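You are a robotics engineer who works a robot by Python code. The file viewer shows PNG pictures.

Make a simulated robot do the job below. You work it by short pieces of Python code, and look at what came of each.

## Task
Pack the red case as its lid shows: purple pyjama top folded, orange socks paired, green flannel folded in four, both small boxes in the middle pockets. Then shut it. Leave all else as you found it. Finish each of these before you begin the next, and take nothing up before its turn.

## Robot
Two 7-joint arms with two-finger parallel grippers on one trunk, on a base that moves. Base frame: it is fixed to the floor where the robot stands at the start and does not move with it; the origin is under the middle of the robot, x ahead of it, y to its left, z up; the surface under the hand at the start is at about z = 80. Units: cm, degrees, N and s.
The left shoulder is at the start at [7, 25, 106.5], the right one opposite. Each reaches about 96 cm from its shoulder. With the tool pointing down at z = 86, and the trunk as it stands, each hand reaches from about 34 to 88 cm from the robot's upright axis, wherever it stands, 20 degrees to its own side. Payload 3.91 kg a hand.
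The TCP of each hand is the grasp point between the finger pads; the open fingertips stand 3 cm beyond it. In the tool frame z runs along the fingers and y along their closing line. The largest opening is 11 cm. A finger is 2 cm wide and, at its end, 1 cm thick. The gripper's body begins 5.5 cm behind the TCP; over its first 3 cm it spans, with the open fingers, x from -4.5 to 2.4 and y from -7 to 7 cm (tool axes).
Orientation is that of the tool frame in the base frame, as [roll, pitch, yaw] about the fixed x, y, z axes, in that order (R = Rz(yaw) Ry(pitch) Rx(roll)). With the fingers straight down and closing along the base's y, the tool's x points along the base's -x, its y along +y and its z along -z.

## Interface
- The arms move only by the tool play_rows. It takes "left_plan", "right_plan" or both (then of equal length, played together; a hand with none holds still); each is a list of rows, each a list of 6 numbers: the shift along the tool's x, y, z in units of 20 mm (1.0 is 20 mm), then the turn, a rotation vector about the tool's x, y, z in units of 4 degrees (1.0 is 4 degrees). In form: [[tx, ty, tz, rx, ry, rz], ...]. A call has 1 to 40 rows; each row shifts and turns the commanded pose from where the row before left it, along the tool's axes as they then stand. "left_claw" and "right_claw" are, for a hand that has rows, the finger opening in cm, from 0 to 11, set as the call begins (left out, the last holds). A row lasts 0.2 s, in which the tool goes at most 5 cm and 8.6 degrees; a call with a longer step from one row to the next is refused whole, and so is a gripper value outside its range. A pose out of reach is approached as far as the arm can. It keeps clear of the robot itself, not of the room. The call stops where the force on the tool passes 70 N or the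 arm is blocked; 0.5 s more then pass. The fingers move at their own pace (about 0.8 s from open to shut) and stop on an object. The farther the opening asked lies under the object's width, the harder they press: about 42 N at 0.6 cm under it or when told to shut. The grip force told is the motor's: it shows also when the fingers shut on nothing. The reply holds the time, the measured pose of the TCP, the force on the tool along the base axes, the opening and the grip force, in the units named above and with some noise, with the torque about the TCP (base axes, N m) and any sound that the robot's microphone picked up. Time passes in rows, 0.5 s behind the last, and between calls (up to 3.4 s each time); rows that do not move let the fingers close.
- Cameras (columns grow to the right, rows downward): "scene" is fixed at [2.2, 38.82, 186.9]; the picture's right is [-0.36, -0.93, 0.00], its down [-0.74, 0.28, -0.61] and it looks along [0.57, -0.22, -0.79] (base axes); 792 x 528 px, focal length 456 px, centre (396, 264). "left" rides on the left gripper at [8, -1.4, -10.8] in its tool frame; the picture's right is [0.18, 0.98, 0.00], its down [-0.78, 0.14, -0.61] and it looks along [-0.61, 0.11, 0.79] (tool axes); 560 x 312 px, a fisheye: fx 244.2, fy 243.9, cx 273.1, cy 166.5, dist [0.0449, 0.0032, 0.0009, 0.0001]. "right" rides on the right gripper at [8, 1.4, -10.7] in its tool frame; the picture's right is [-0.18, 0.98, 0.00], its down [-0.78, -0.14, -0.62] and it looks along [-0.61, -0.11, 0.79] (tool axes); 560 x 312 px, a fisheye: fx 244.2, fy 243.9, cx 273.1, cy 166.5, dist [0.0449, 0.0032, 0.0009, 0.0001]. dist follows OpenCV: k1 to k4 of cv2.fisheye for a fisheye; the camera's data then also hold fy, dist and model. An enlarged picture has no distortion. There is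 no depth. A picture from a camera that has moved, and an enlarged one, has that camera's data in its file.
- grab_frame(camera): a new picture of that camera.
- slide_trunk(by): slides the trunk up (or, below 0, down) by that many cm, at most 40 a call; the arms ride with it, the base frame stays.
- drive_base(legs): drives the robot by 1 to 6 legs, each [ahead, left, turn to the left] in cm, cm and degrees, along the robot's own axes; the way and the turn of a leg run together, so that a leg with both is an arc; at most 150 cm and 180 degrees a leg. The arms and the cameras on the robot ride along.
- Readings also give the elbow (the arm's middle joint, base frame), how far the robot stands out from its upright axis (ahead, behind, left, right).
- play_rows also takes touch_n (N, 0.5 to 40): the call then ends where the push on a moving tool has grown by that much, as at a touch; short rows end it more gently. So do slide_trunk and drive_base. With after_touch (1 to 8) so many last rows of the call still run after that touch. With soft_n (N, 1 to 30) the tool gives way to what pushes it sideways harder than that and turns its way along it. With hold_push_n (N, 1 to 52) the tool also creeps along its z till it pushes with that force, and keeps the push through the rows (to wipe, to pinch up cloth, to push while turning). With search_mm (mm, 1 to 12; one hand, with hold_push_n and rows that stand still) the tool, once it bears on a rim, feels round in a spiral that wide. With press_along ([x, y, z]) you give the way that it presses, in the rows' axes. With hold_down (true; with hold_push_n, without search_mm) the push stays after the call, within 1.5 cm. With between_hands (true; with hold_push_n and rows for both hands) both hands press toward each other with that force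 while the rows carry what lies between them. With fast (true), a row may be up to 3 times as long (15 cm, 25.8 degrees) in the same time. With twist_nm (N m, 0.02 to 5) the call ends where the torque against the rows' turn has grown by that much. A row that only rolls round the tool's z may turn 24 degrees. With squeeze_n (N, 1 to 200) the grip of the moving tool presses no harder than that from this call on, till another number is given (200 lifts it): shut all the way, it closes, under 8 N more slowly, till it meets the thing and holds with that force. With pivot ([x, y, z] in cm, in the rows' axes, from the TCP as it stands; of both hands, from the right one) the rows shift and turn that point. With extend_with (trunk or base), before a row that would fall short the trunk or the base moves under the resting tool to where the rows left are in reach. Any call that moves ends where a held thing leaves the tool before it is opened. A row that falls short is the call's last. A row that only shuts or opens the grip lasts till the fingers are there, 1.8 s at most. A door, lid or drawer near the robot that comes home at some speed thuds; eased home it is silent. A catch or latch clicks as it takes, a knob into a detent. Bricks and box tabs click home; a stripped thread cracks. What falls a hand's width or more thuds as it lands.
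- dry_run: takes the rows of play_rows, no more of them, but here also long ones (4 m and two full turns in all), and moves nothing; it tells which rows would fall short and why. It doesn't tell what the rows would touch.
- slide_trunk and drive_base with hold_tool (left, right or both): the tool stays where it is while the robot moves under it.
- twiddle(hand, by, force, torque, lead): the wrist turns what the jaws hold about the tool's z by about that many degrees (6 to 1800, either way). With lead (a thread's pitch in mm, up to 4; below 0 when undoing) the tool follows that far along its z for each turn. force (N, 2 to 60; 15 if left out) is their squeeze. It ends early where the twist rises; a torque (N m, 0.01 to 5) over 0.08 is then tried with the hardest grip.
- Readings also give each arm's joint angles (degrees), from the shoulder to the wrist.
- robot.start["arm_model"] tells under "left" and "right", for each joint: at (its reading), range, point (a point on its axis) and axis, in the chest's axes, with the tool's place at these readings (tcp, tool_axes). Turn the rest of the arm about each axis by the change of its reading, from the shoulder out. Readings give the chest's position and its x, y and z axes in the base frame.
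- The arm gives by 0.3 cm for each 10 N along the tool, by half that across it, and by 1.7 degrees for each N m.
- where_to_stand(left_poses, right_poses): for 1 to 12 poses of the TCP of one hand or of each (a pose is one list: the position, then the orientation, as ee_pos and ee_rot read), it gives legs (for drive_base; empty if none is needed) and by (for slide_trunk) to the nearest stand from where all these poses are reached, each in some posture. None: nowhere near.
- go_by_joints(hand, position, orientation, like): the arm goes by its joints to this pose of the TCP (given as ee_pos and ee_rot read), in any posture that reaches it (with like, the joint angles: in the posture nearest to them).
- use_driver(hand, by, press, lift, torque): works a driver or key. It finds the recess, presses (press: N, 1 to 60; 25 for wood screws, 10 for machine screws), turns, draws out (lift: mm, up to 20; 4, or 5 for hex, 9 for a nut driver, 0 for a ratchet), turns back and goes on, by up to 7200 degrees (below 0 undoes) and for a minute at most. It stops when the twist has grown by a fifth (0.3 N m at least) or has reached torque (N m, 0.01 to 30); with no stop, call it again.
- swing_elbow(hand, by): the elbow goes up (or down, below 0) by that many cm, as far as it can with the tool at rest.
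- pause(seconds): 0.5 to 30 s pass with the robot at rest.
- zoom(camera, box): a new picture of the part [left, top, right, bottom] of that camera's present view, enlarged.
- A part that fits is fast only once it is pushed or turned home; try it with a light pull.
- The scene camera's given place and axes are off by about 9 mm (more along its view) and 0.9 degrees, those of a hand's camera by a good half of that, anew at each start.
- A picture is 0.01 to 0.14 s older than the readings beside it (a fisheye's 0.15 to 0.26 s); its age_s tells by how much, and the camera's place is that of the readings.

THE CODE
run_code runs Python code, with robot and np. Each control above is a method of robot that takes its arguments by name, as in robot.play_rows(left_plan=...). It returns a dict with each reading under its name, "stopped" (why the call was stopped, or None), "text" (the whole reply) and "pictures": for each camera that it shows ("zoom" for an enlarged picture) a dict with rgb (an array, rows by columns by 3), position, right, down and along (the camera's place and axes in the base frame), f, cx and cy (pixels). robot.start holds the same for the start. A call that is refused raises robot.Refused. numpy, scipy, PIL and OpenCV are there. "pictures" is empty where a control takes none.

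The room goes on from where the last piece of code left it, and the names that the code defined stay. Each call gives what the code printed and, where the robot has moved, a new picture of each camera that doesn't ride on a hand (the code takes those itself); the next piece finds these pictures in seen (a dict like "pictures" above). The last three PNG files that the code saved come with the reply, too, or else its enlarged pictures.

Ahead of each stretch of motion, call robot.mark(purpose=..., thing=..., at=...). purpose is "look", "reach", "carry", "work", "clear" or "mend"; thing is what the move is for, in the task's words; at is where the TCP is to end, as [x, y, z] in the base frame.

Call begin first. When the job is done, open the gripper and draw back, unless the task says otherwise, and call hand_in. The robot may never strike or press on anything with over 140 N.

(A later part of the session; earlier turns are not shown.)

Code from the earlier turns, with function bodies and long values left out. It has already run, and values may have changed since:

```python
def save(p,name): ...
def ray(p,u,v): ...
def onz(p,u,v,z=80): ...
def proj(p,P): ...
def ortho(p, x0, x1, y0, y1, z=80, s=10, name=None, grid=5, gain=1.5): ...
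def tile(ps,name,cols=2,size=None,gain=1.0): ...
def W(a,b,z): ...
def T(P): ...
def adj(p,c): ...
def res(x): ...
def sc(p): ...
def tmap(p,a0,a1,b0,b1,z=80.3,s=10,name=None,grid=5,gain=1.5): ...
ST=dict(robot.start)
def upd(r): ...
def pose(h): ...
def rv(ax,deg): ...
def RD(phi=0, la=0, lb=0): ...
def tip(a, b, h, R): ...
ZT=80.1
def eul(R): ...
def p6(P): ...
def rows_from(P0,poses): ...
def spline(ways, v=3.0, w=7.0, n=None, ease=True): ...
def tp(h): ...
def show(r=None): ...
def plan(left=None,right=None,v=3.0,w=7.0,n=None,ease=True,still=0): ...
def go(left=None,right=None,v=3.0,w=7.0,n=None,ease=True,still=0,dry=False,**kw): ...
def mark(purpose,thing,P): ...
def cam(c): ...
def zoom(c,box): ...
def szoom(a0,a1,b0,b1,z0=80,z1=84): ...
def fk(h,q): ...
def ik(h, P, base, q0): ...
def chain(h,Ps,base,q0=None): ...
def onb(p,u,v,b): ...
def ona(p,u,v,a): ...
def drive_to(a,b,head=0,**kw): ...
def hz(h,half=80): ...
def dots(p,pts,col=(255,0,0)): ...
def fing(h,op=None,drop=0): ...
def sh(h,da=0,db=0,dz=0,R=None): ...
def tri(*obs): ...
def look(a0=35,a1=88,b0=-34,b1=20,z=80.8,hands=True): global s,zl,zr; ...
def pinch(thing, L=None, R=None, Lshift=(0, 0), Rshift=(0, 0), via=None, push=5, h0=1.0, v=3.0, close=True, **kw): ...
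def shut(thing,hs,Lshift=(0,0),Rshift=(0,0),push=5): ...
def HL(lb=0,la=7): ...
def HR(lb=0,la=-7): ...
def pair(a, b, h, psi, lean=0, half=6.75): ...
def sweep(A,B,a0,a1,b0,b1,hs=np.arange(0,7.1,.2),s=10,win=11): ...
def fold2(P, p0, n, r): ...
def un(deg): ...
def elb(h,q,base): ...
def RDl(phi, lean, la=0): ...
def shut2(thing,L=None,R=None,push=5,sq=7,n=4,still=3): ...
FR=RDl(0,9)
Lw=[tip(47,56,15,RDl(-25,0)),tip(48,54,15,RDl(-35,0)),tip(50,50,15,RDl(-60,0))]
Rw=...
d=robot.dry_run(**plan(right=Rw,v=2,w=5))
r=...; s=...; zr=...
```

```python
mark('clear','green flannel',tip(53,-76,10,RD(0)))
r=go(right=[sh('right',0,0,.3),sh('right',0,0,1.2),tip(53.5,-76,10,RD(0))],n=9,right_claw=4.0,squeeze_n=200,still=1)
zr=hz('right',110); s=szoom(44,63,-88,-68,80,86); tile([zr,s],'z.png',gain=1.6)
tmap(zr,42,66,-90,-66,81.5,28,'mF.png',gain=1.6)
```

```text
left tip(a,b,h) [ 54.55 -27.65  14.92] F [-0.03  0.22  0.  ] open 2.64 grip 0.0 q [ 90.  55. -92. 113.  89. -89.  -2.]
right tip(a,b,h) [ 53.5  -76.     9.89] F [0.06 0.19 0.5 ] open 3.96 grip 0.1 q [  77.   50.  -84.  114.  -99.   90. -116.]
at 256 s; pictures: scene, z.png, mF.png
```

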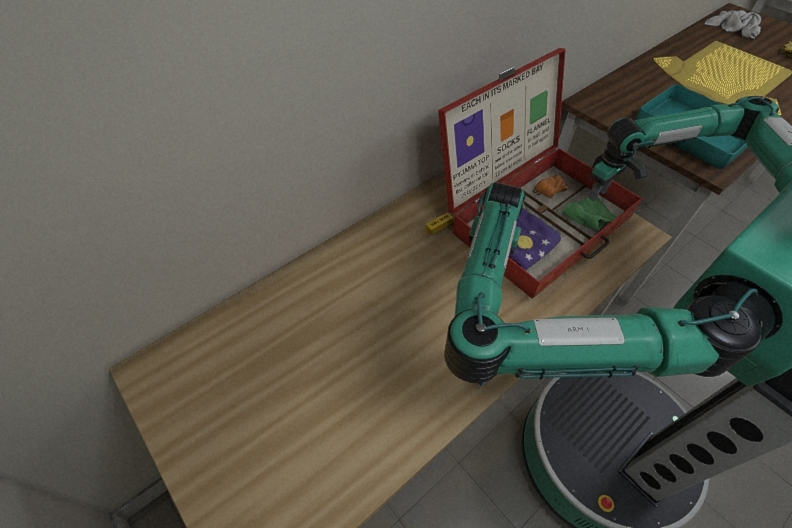

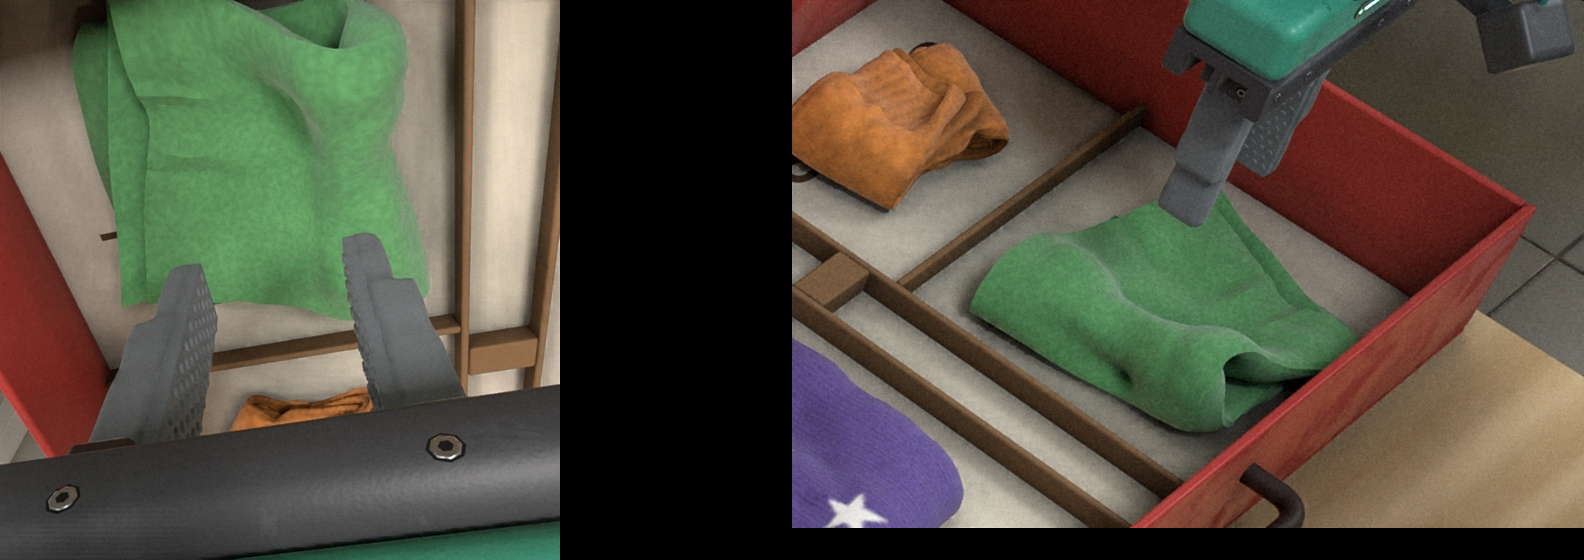

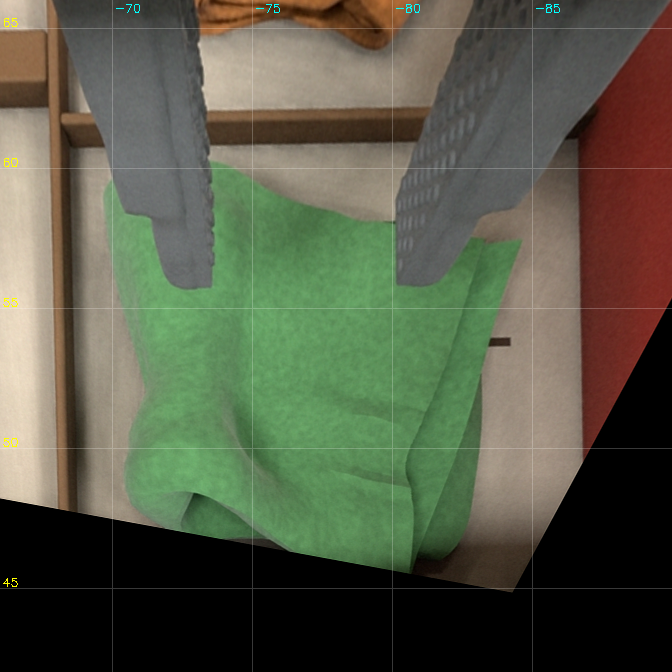

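```python
zr=zoom('right',[150,0,380,170]); tile([zr,s],'z.png',gain=1.6)
tmap(zr,40,64,-90,-66,81.5,28,'mF.png',gain=1.6)
H,C=sweep(zr,s,44,62,-87,-68,hs=np.arange(0,6.1,.2),win=14)
np.set_printoptions(precision=1); print('b   ',' '.join('%4.0f'%x for x in np.arange(-68,-87,-1.5)))
for i in range(5,180,15): print('%.1f'%(62-i/10),' '.join('%4.1f'%H[i,j] if C[i,j]>.55 else '   .' for j in range(0,190,15)))
np.set_printoptions(precision=2)
```

```text
b     -68  -70  -71  -72  -74  -76  -77  -78  -80  -82  -83  -84  -86
61.5  1.4  1.4    .    .  2.0  2.4  2.6  2.4  2.2  4.8    .    .    .
60.0  0.8  0.8    .    .  2.0  2.0  2.0  2.0  2.0    .    .    .    .
58.5  0.8  0.6    .    .    .  2.6  3.2  3.0  3.0    .    .    .    .
57.0  0.6  0.6    .    .    .    .    .    .    .    .    .    .    .
55.5  0.6  2.2    .    .    .    .    .  3.0  3.0    .    .    .    .
54.0  2.2  2.2  0.2    .    .    .    .    .    .    .    .    .    .
52.5  0.6  4.0  0.0    .  3.4    .    .    .  2.2  2.4    .    .  0.6
51.0  0.4  0.6  0.4    .    .    .    .  2.2  2.2    .  0.0  0.4  0.6
49.5  2.6  0.6  0.8    .    .    .    .    .  2.0    .  0.0  0.0  0.0
48.0  2.8  0.6    .    .  4.2    .    .    .    .    .  0.0  0.0  0.0
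46.5  2.8    .    .    .  1.4  2.8  3.0  5.4    .  2.4  1.8  1.0    .
45.0    .    .    .    .    .    .  6.0  6.0  6.0  6.0  5.8    .    .
at 256 s; pictures: z.png, mF.png
```

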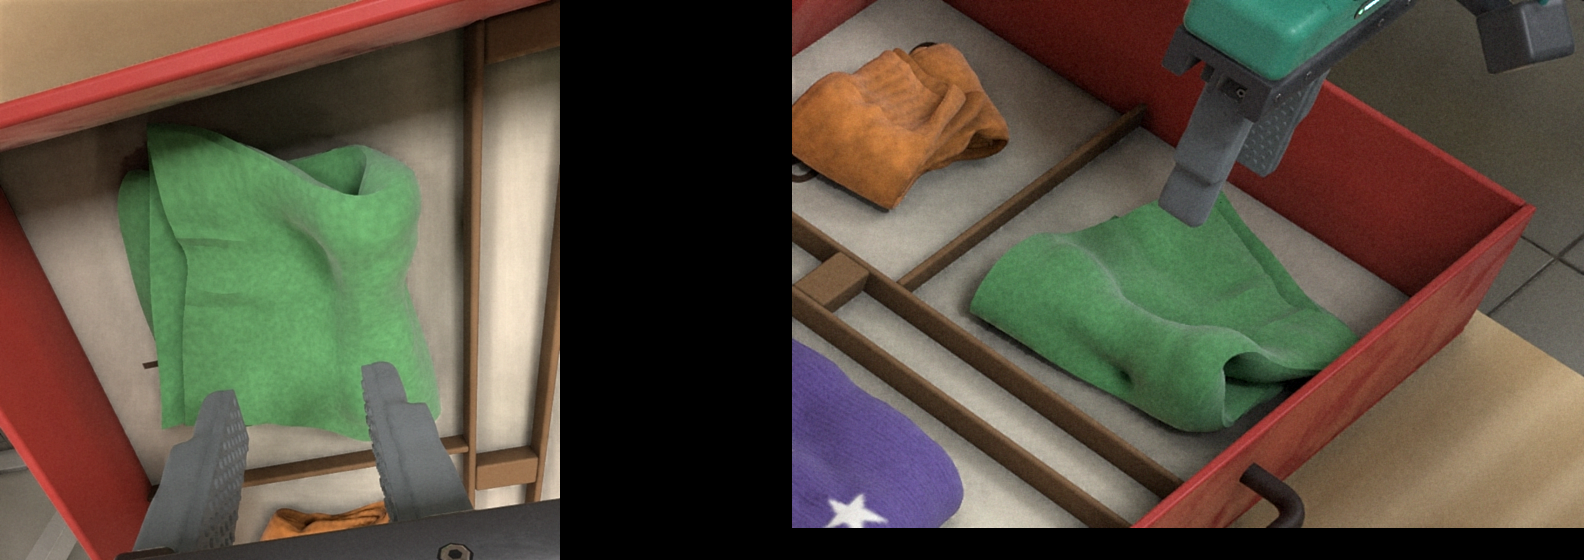

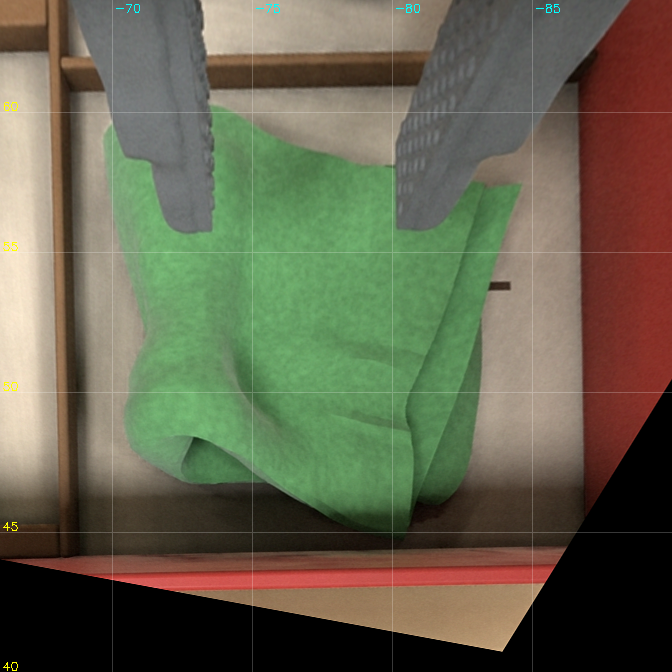

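```python
RF=RD(-90)
mark('work','green flannel',tip(53.2,-73.4,1.8,RF))
r=go(right=[tip(53.2,-73.2,8.5,RD(-60)),tip(53.2,-72.5,5,RF),tip(53.2,-73.4,2.0,RF)],v=1.8,w=8,right_claw=6.6)
r=upd(robot.play_rows(right_plan=[[0.]*6]*8,hold_push_n=8)); show(r)
mark('clear','green flannel',tip(53,-77,13,RF))
r=go(right=[sh('right',0,0,4),tip(53,-78,13,RF)],v=2.8,still=1)
zr=zoom('right',[170,0,400,190]); s=szoom(44,63,-88,-68,80,86); tile([zr,s],'z.png',gain=1.6)
tmap(zr,40,64,-90,-66,81.5,28,'mF.png',gain=1.6)
```

```text
left tip(a,b,h) [ 54.53 -27.57  14.92] F [-0.19  0.06  0.1 ] open 2.64 grip 0.0 q [ 90.  55. -92. 113.  89. -89.  -2.]
right tip(a,b,h) [ 53.24 -73.3    2.43] F [0.42 1.55 9.  ] open 6.56 grip 0.0 q [  67.   46.  -83.  111. -108.   87.  -25.]
left tip(a,b,h) [ 54.56 -27.59  14.9 ] F [-0.09  0.03  0.1 ] open 2.64 grip 0.1 q [ 90.  55. -92. 113.  89. -89.  -2.]
right tip(a,b,h) [ 53.25 -73.33   2.46] F [0.26 1.71 8.2 ] open 6.56 grip 0.1 q [  67.   46.  -83.  111. -108.   87.  -25.]
left tip(a,b,h) [ 54.54 -27.65  14.91] F [0.03 0.09 0.1 ] open 2.64 grip 0.0 q [ 90.  55. -92. 113.  89. -89.  -2.]
right tip(a,b,h) [ 52.9  -78.12  12.72] F [0.  0.  0.4] open 6.56 grip 0.1 q [ 74.  53. -76. 116. -98.  94. -28.]
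at 263 s; pictures: scene, z.png, mF.png
```

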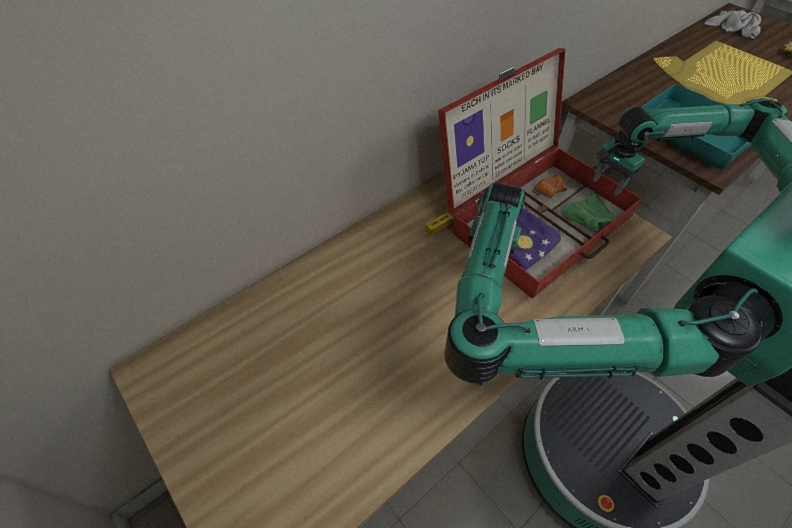

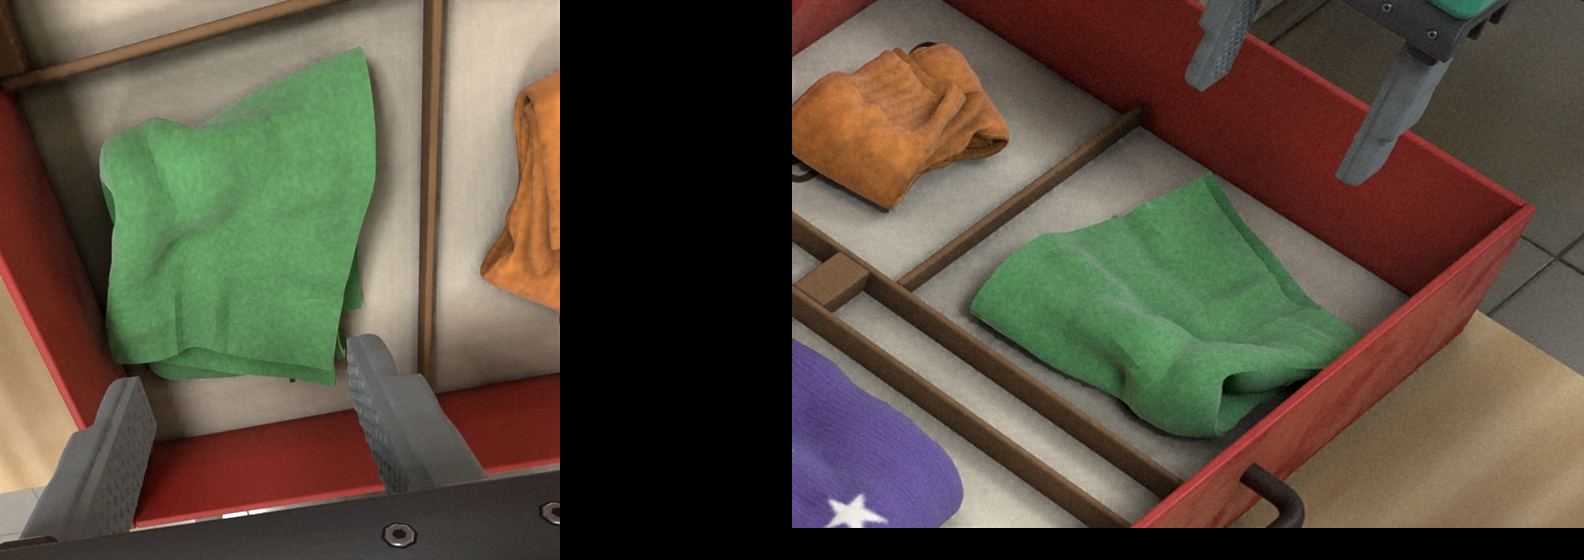

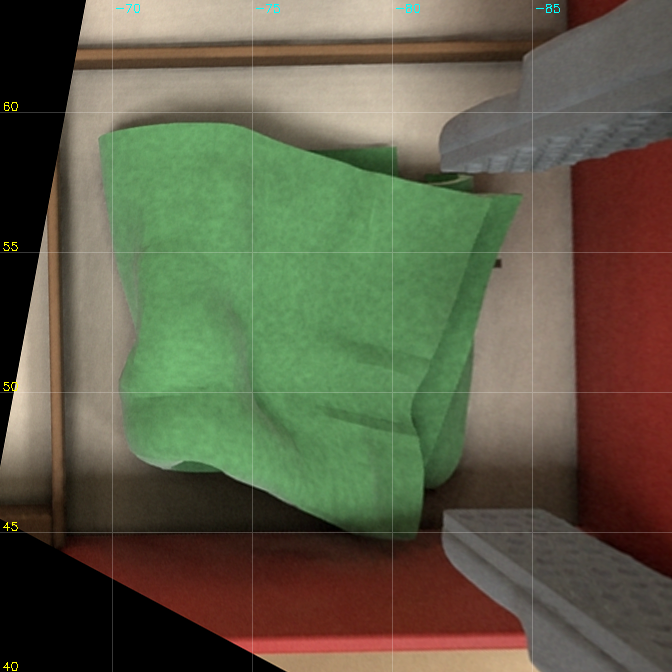

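```python
u,v=proj(cam('right'),W(57.5,-81,81)); print(u,v)
zr2_=zoom('right',[u-35,v-35,u+35,v+35]); u,v=proj(cam('right'),W(48,-81,81)); zr3=zoom('right',[u-40,v-40,u+40,v+40]); s2=szoom(52,60,-86,-76,80,83); s3=szoom(44,52,-85,-69,80,85)
tile([zr2_,zr3],'z.png',gain=1.7); tile([s2,s3],'s.png',gain=1.8)
```

```text
318.41315882683153 97.80430868037608
at 263 s; pictures: z.png, s.png
```

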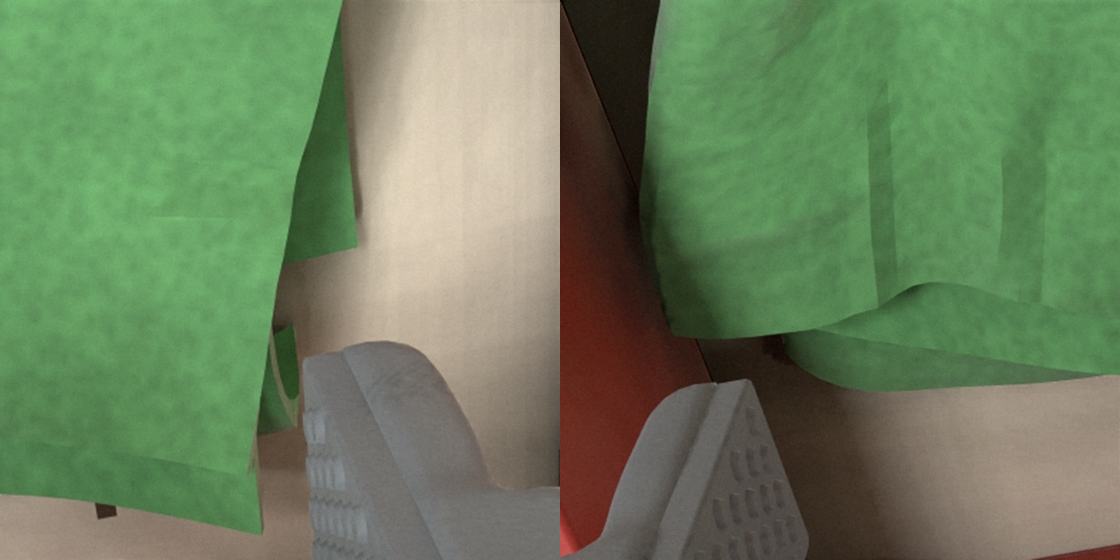

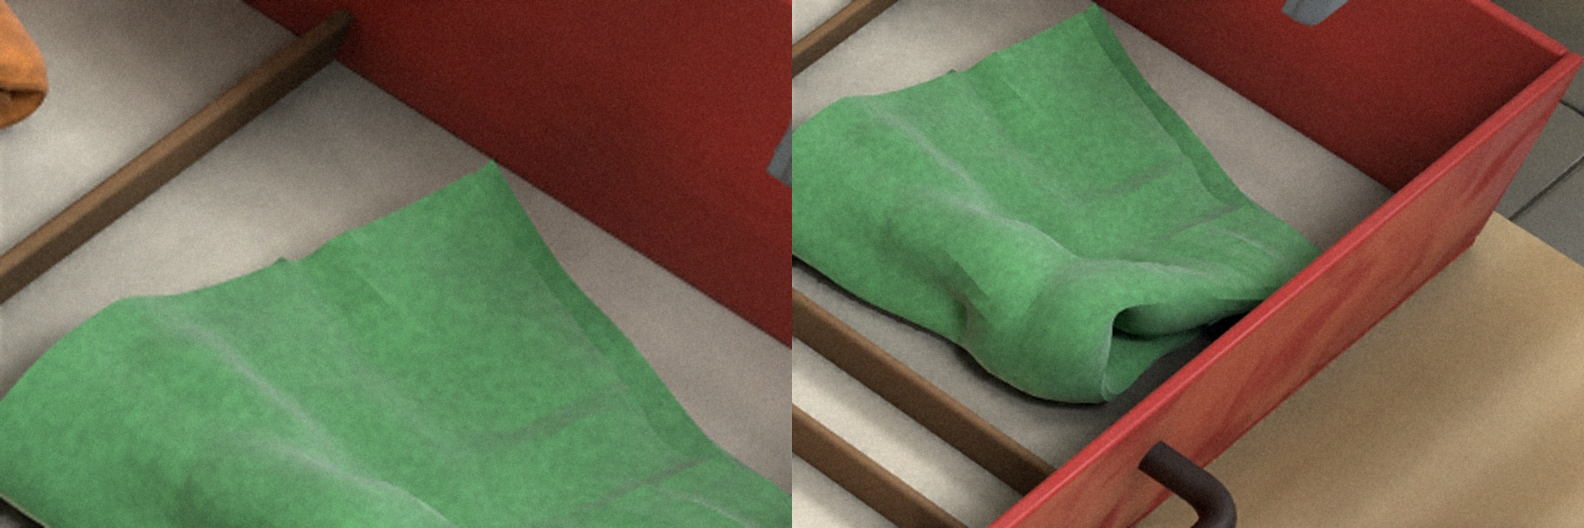

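```python
print('L3',tri((zr2_,263,533),(s2,493,160)),'L1',tri((zr2_,357,245),(s2,283,258)))
for n,uv,h in (('L4',(250,472),3),('L2 curl',(297,425),1),('L2 end',(293,325),.7),('L1',(357,245),.7)): print(n,T(onz(zr2_,*uv,ZT+h)))
print('nose far',tri((zr,361,47),(s,972-792,303)),'near top corner',T(onz(zr3,675-560,333,ZT+2.3)),'bulge',tri((zr,108,175),(s,1228-792,375)))
zl=zoom('left',[0,0,260,312]); tile([zl],'z.png',cols=1,gain=1.5)
```

```text
L3 [ 56.76 -84.45   2.06   0.31] L1 [ 58.65 -80.7    0.23   0.36]
L4 [ 56.8  -82.67  83.1 ]
L2 curl [ 57.81 -83.05  81.1 ]
L2 end [ 57.89 -81.5   80.8 ]
L1 [ 58.91 -80.41  80.8 ]
nose far [ 58.78 -69.62   1.62   0.31] near top corner [ 45.16 -80.4   82.4 ] bulge [ 47.97 -71.93   4.05   0.42]
at 263 s; pictures: z.png
```

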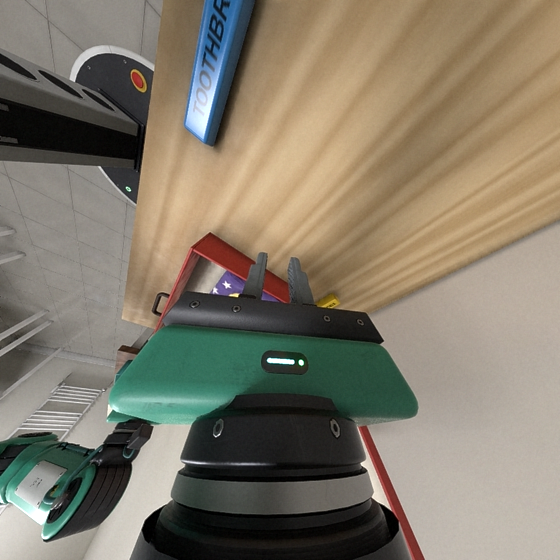

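```python
FR=RDl(0,6)
mark('mend','green flannel',tip(53,-72.5,1.2,FR))
r=go(right=[tip(53,-74.5,9,RDl(-40,3)),tip(53,-72.5,5.2,FR)],v=2.2,w=8,right_claw=4.6,still=1)
zr=hz('right',100); tile([dots(zr,fing('right',drop=4.3))],'z.png',cols=1,gain=1.7)
```

```text
left tip(a,b,h) [ 54.55 -27.62  14.89] F [-0.16  0.16  0.  ] open 2.64 grip 0.1 q [ 90.  55. -92. 113.  89. -89.  -2.]
right tip(a,b,h) [ 52.99 -72.57   5.2 ] F [-0.47  0.16  0.6 ] open 4.55 grip 0.1 q [  75.   42.  -89.  112. -106.   92. -109.]
at 266 s; pictures: scene, z.png
```

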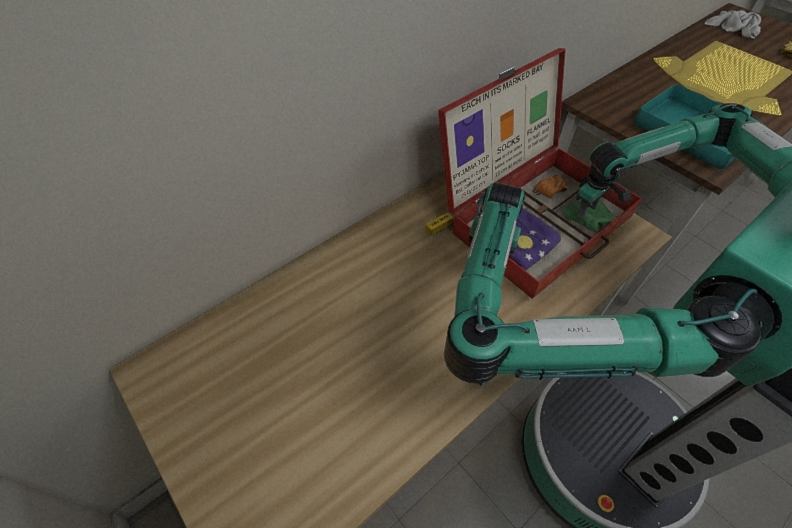

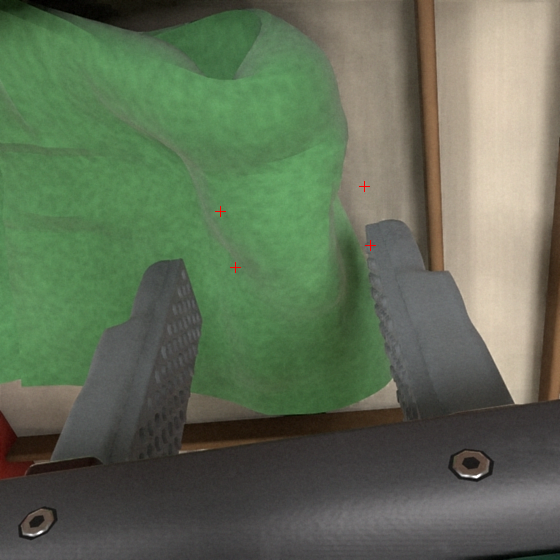

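```python
mark('mend','green flannel',tip(53,-72.3,1.3,FR))
r=go(right=[tip(53,-72.3,1.9,FR)],v=1.6,n=4)
r=upd(robot.play_rows(right_plan=[[0.]*6]*5,hold_push_n=5)); show(r)
r=go(right=[sh('right',0,-1.3,0,RDl(0,11))],n=2,still=4,hold_push_n=4,squeeze_n=25,right_claw=0)
zr=hz('right',130); s=szoom(44,63,-88,-68,80,88); tile([zr,s],'z.png',gain=1.6)
```

```text
left tip(a,b,h) [ 54.55 -27.62  14.9 ] F [-0.09  0.03  0.1 ] open 2.64 grip 0.1 q [ 90.  55. -92. 113.  89. -89.  -2.]
right tip(a,b,h) [ 53.02 -72.32   1.98] F [ 0.22 -0.29  2.2 ] open 4.55 grip 0.6 q [  72.   42.  -90.  111. -109.   89. -110.]
left tip(a,b,h) [ 54.53 -27.61  14.89] F [0.03 0.09 0.2 ] open 2.64 grip 0.1 q [ 90.  55. -92. 113.  89. -89.  -2.]
right tip(a,b,h) [ 53.   -72.33   1.81] F [0.16 0.47 3.7 ] open 4.55 grip 0.1 q [  72.   42.  -90.  111. -109.   89. -110.]
left tip(a,b,h) [ 54.54 -27.62  14.89] F [-0.16  0.16  0.  ] open 2.64 grip 0.2 q [ 90.  55. -92. 113.  89. -89.  -2.]
right tip(a,b,h) [ 52.98 -73.66   1.92] F [-0.41  0.35  4.9 ] open 1.23 grip 18.4 q [  73.   41.  -92.  110. -110.   93. -109.]
at 270 s; pictures: scene, z.png
```

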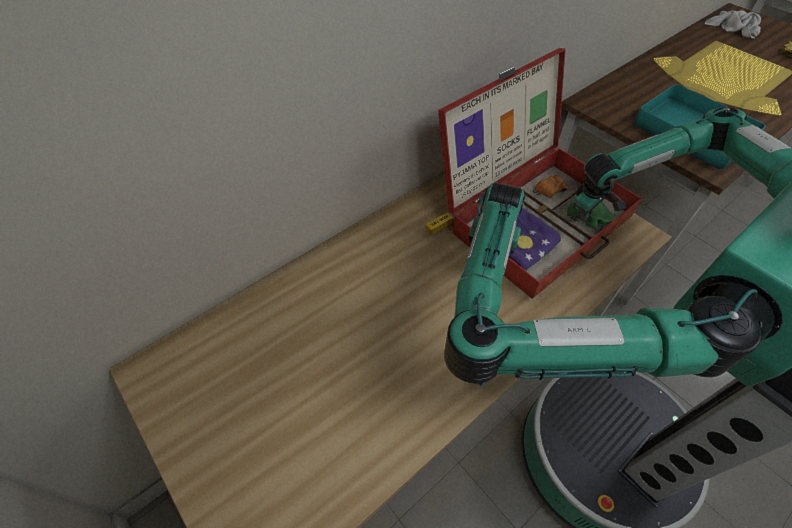

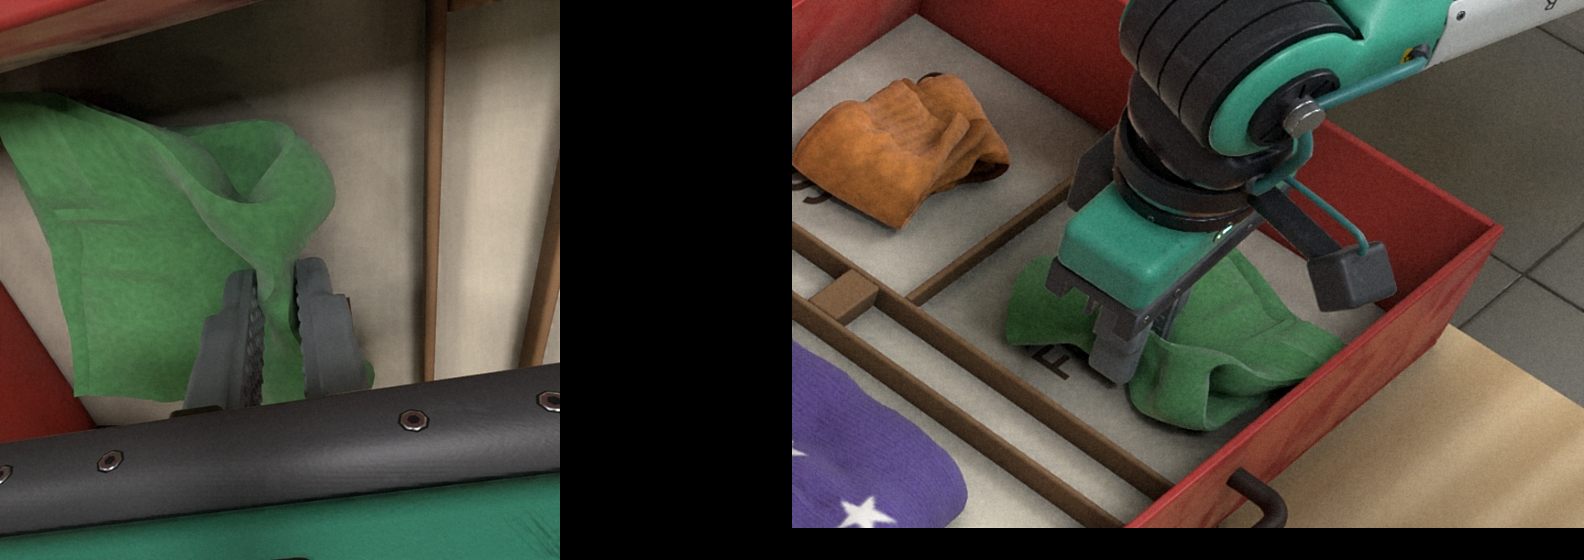

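```python
mark('mend','green flannel',tip(53,-90,22,RDl(0,0)))
r=go(right=[tip(53.2,-76,9,RDl(0,8)),tip(53.3,-81,18,RDl(0,3)),tip(53.3,-90,22.5,RDl(0,0))],v=2.6,still=2)
zr=hz('right',130); s=szoom(44,63,-96,-82,87,104); tile([zr,s],'z.png',gain=1.6)
```

```text
left tip(a,b,h) [ 54.56 -27.69  14.91] F [-0.06  0.13  0.  ] open 2.64 grip 0.1 q [ 90.  55. -92. 113.  89. -89.  -2.]
right tip(a,b,h) [ 53.25 -90.    22.28] F [-0.16  0.16 -0.1 ] open 1.1 grip 22.8 q [  86.   67.  -75.  113.  -88.  101. -134.]
at 274 s; pictures: scene, z.png
```

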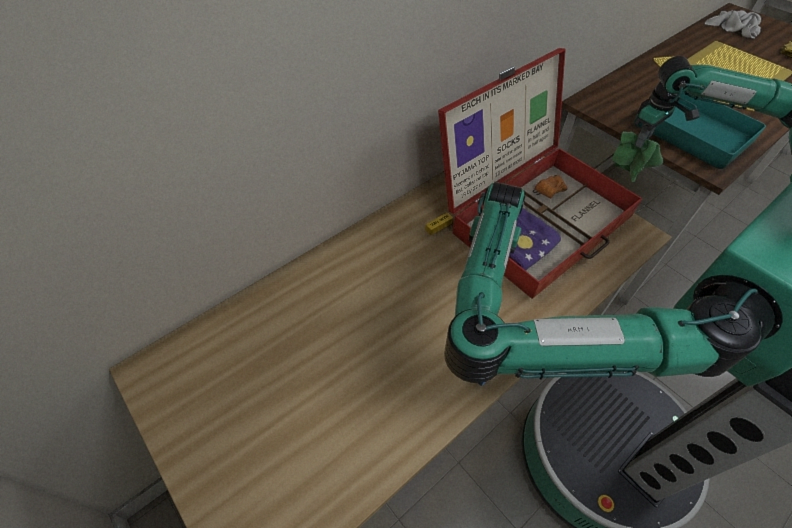

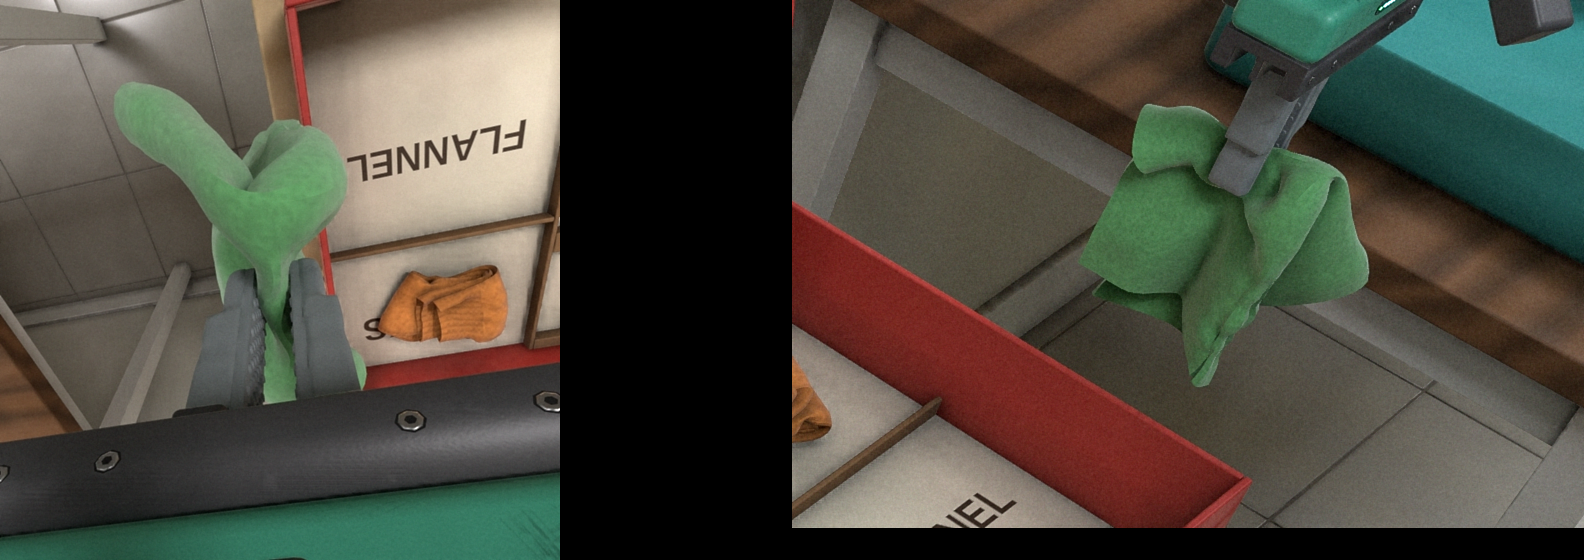

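```python
mark('mend','green flannel',tip(56,-26,2,RDl(0,-10)))
r=drive_to(3,-22); show(r); print(T(np.r_[ST['robot x, y, heading'][:2],0]),ST['robot x, y, heading'])
Rw=[tip(56,-35,22,RDl(0,0)),tip(56,-14,19,RDl(0,0)),tip(56,-7,15,RDl(0,0))]; Lw=[tip(54,12,16,RDl(-60,0)),tip(52,20,17,RDl(-60,0)),tip(52,22,17,RDl(-60,0))]
d=robot.dry_run(**plan(Lw,Rw,v=3)); print(d['text'])
if 'every row' in d['text']:
    r=go(Lw,Rw,v=3,still=2)
    zr=hz('right',130); s=szoom(46,66,-14,0,80,97); zl=zoom('left',[0,60,240,260]); tile([zr,zl,s],'z.png',cols=3,gain=1.6)
```

```text
left tip(a,b,h) [56.94  3.63 14.93] F [-0.16  0.16  0.  ] open 2.64 grip 0.1 q [ 90.  55. -92. 113.  89. -89.  -2.]
right tip(a,b,h) [ 54.98 -58.73  22.3 ] F [-0.03  0.22 -0.3 ] open 1.1 grip 22.6 q [  86.   67.  -75.  113.  -88.  101. -134.]
[  3.41 -22.35   0.  ] [10.36, -20.09, 18.0]
every row is in reach
left tip(a,b,h) [51.94 21.99 16.94] F [-0.13 -0.06  0.1 ] open 2.64 grip 0.0 q [ 89.  80. -88. 115.  90. -92. -24.]
right tip(a,b,h) [56.01 -6.97 15.  ] F [-0.22 -0.03  0.1 ] open 1.1 grip 22.3 q [ 84.  -2. -85.  83. -96.  94. -95.]
at 282 s; pictures: scene
```

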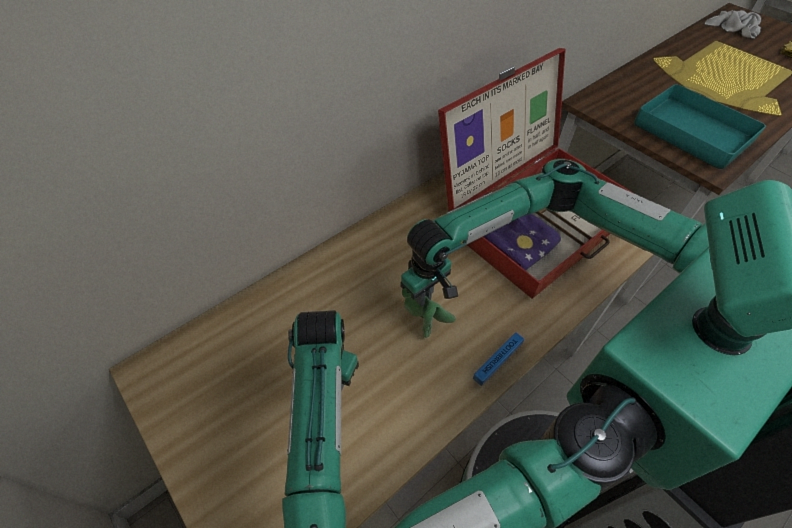

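```python
zl=zoom('left',[120,120,300,280]); tile([zr,zl],'z.png',gain=1.6); tile([s],'s.png',cols=1,gain=1.8)
print(proj(cam('left'),W(56,-7,88)))
```

```text
[180.44 237.83]
at 282 s; pictures: z.png, s.png
```

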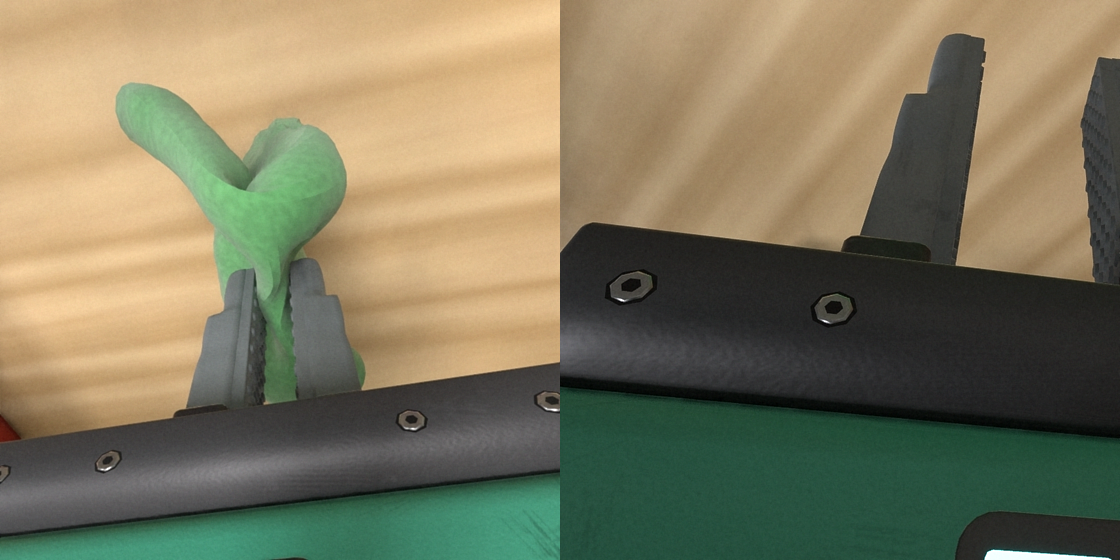

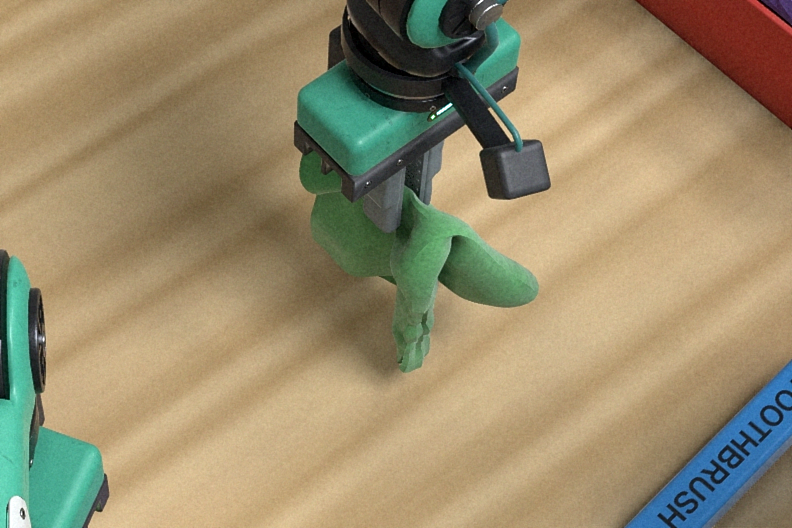

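```python
print(tri((zr,290,120),(s,407,372)),tri((zr,125,88),(s,535,292)))
s2=sc(zoom('scene',[400,285,460,342])); z2_=zoom('right',[250,60,340,160]); tile([s2,z2_],'z.png',gain=1.9)
```

```text
[51.89 -5.46  3.57  0.2 ] [ 48.56 -11.18  10.86   0.08]
at 282 s; pictures: z.png
```

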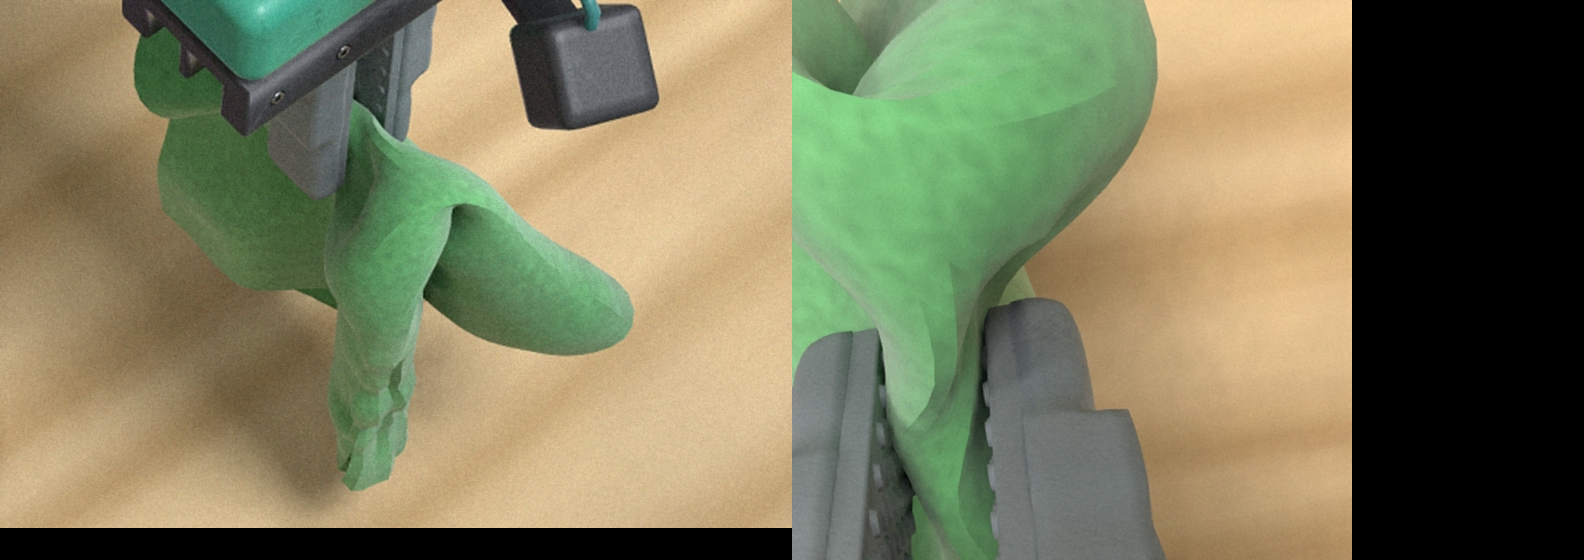

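```python
Rw=[tip(56,-11,11.3,RDl(0,-2)),tip(56,-16,7.5,RDl(0,-7)),tip(56,-21,4,RDl(0,-13)),tip(56,-25.5,2.2,RDl(0,-18))]
mark('mend','green flannel',Rw[-1])
r=go(right=Rw,v=2,w=5,still=1)
zr=hz('right',130); s=szoom(46,66,-30,-8,80,86); tile([zr,s],'z.png',gain=1.6)
```

```text
left tip(a,b,h) [51.93 22.   16.93] F [-0.22 -0.03  0.  ] open 2.64 grip 0.1 q [ 89.  80. -88. 115.  90. -92. -25.]
right tip(a,b,h) [ 56.04 -25.46   2.42] F [-0.25  1.46  4.2 ] open 1.1 grip 22.1 q [  69.   32.  -86.  105. -104.   70. -109.]
at 285 s; pictures: scene, z.png
```

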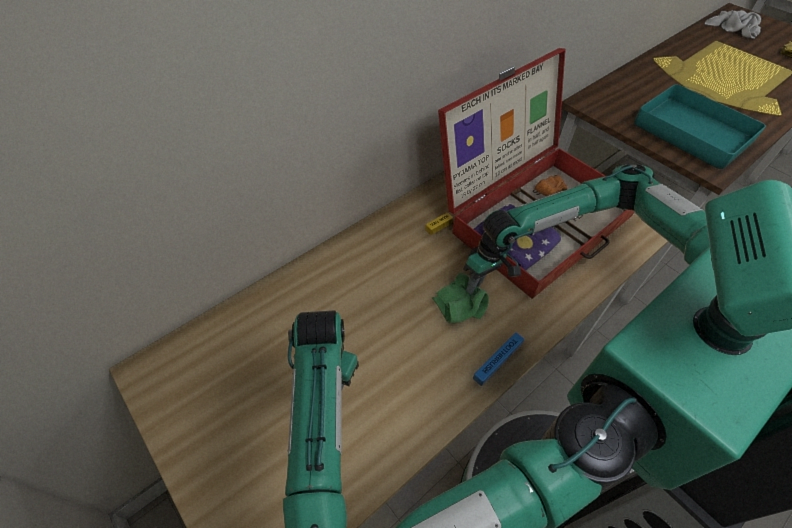

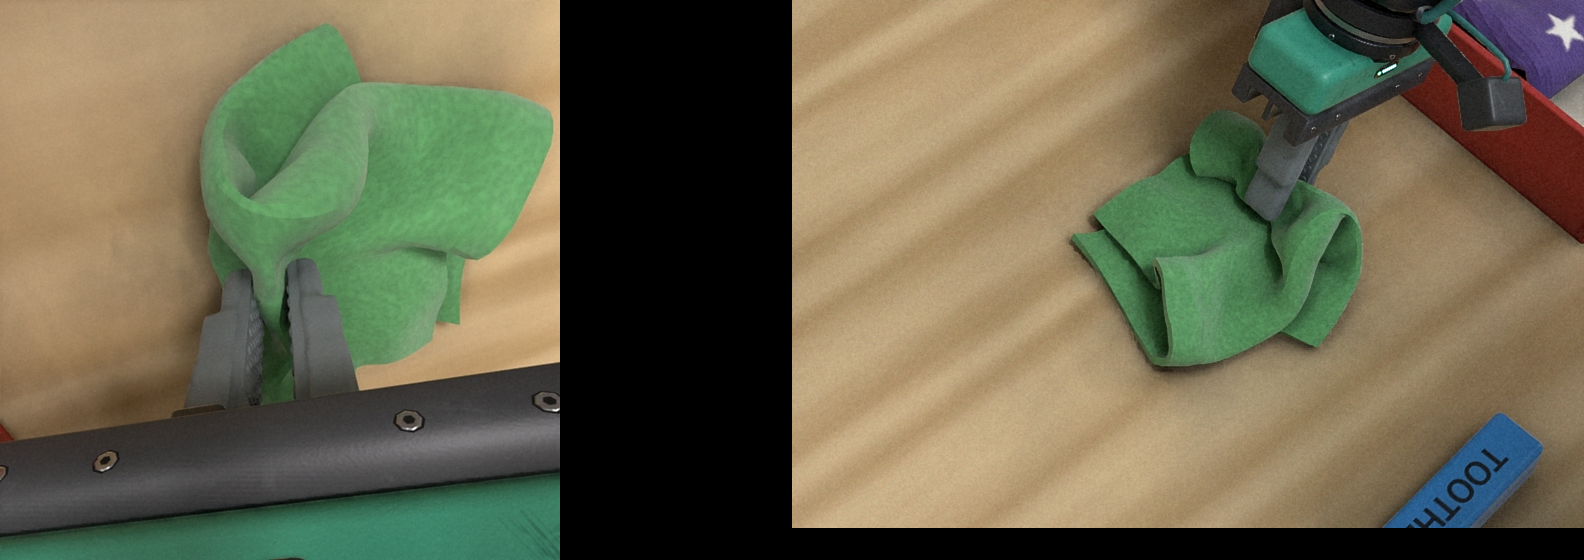

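```python
mark('mend','green flannel',tip(56,-18,9,RD(0)))
r=go(right=[sh('right',0,-.6,.5),sh('right',0,-1,4),tip(56,-19,9.5,RD(0))],n=10,right_claw=4.6,squeeze_n=200,still=1)
zr=zoom('right',[150,0,400,190]); s=szoom(46,66,-31,-10,80,85); tile([zr,s],'z.png',gain=1.6)
tile([tmap(zr,42,68,-34,-8,81,24,gain=1.5),tmap(s,42,68,-34,-8,81,24,gain=1.7)],'m.png')
```

```text
left tip(a,b,h) [51.95 21.95 16.96] F [-0.28  0.1   0.1 ] open 2.64 grip 0.1 q [ 89.  80. -88. 115.  90. -92. -24.]
right tip(a,b,h) [ 56.04 -19.05   9.28] F [0.03 0.09 0.1 ] open 4.62 grip 0.0 q [  80.   14.  -89.   98. -100.   91.  -97.]
at 288 s; pictures: scene, z.png, m.png
```

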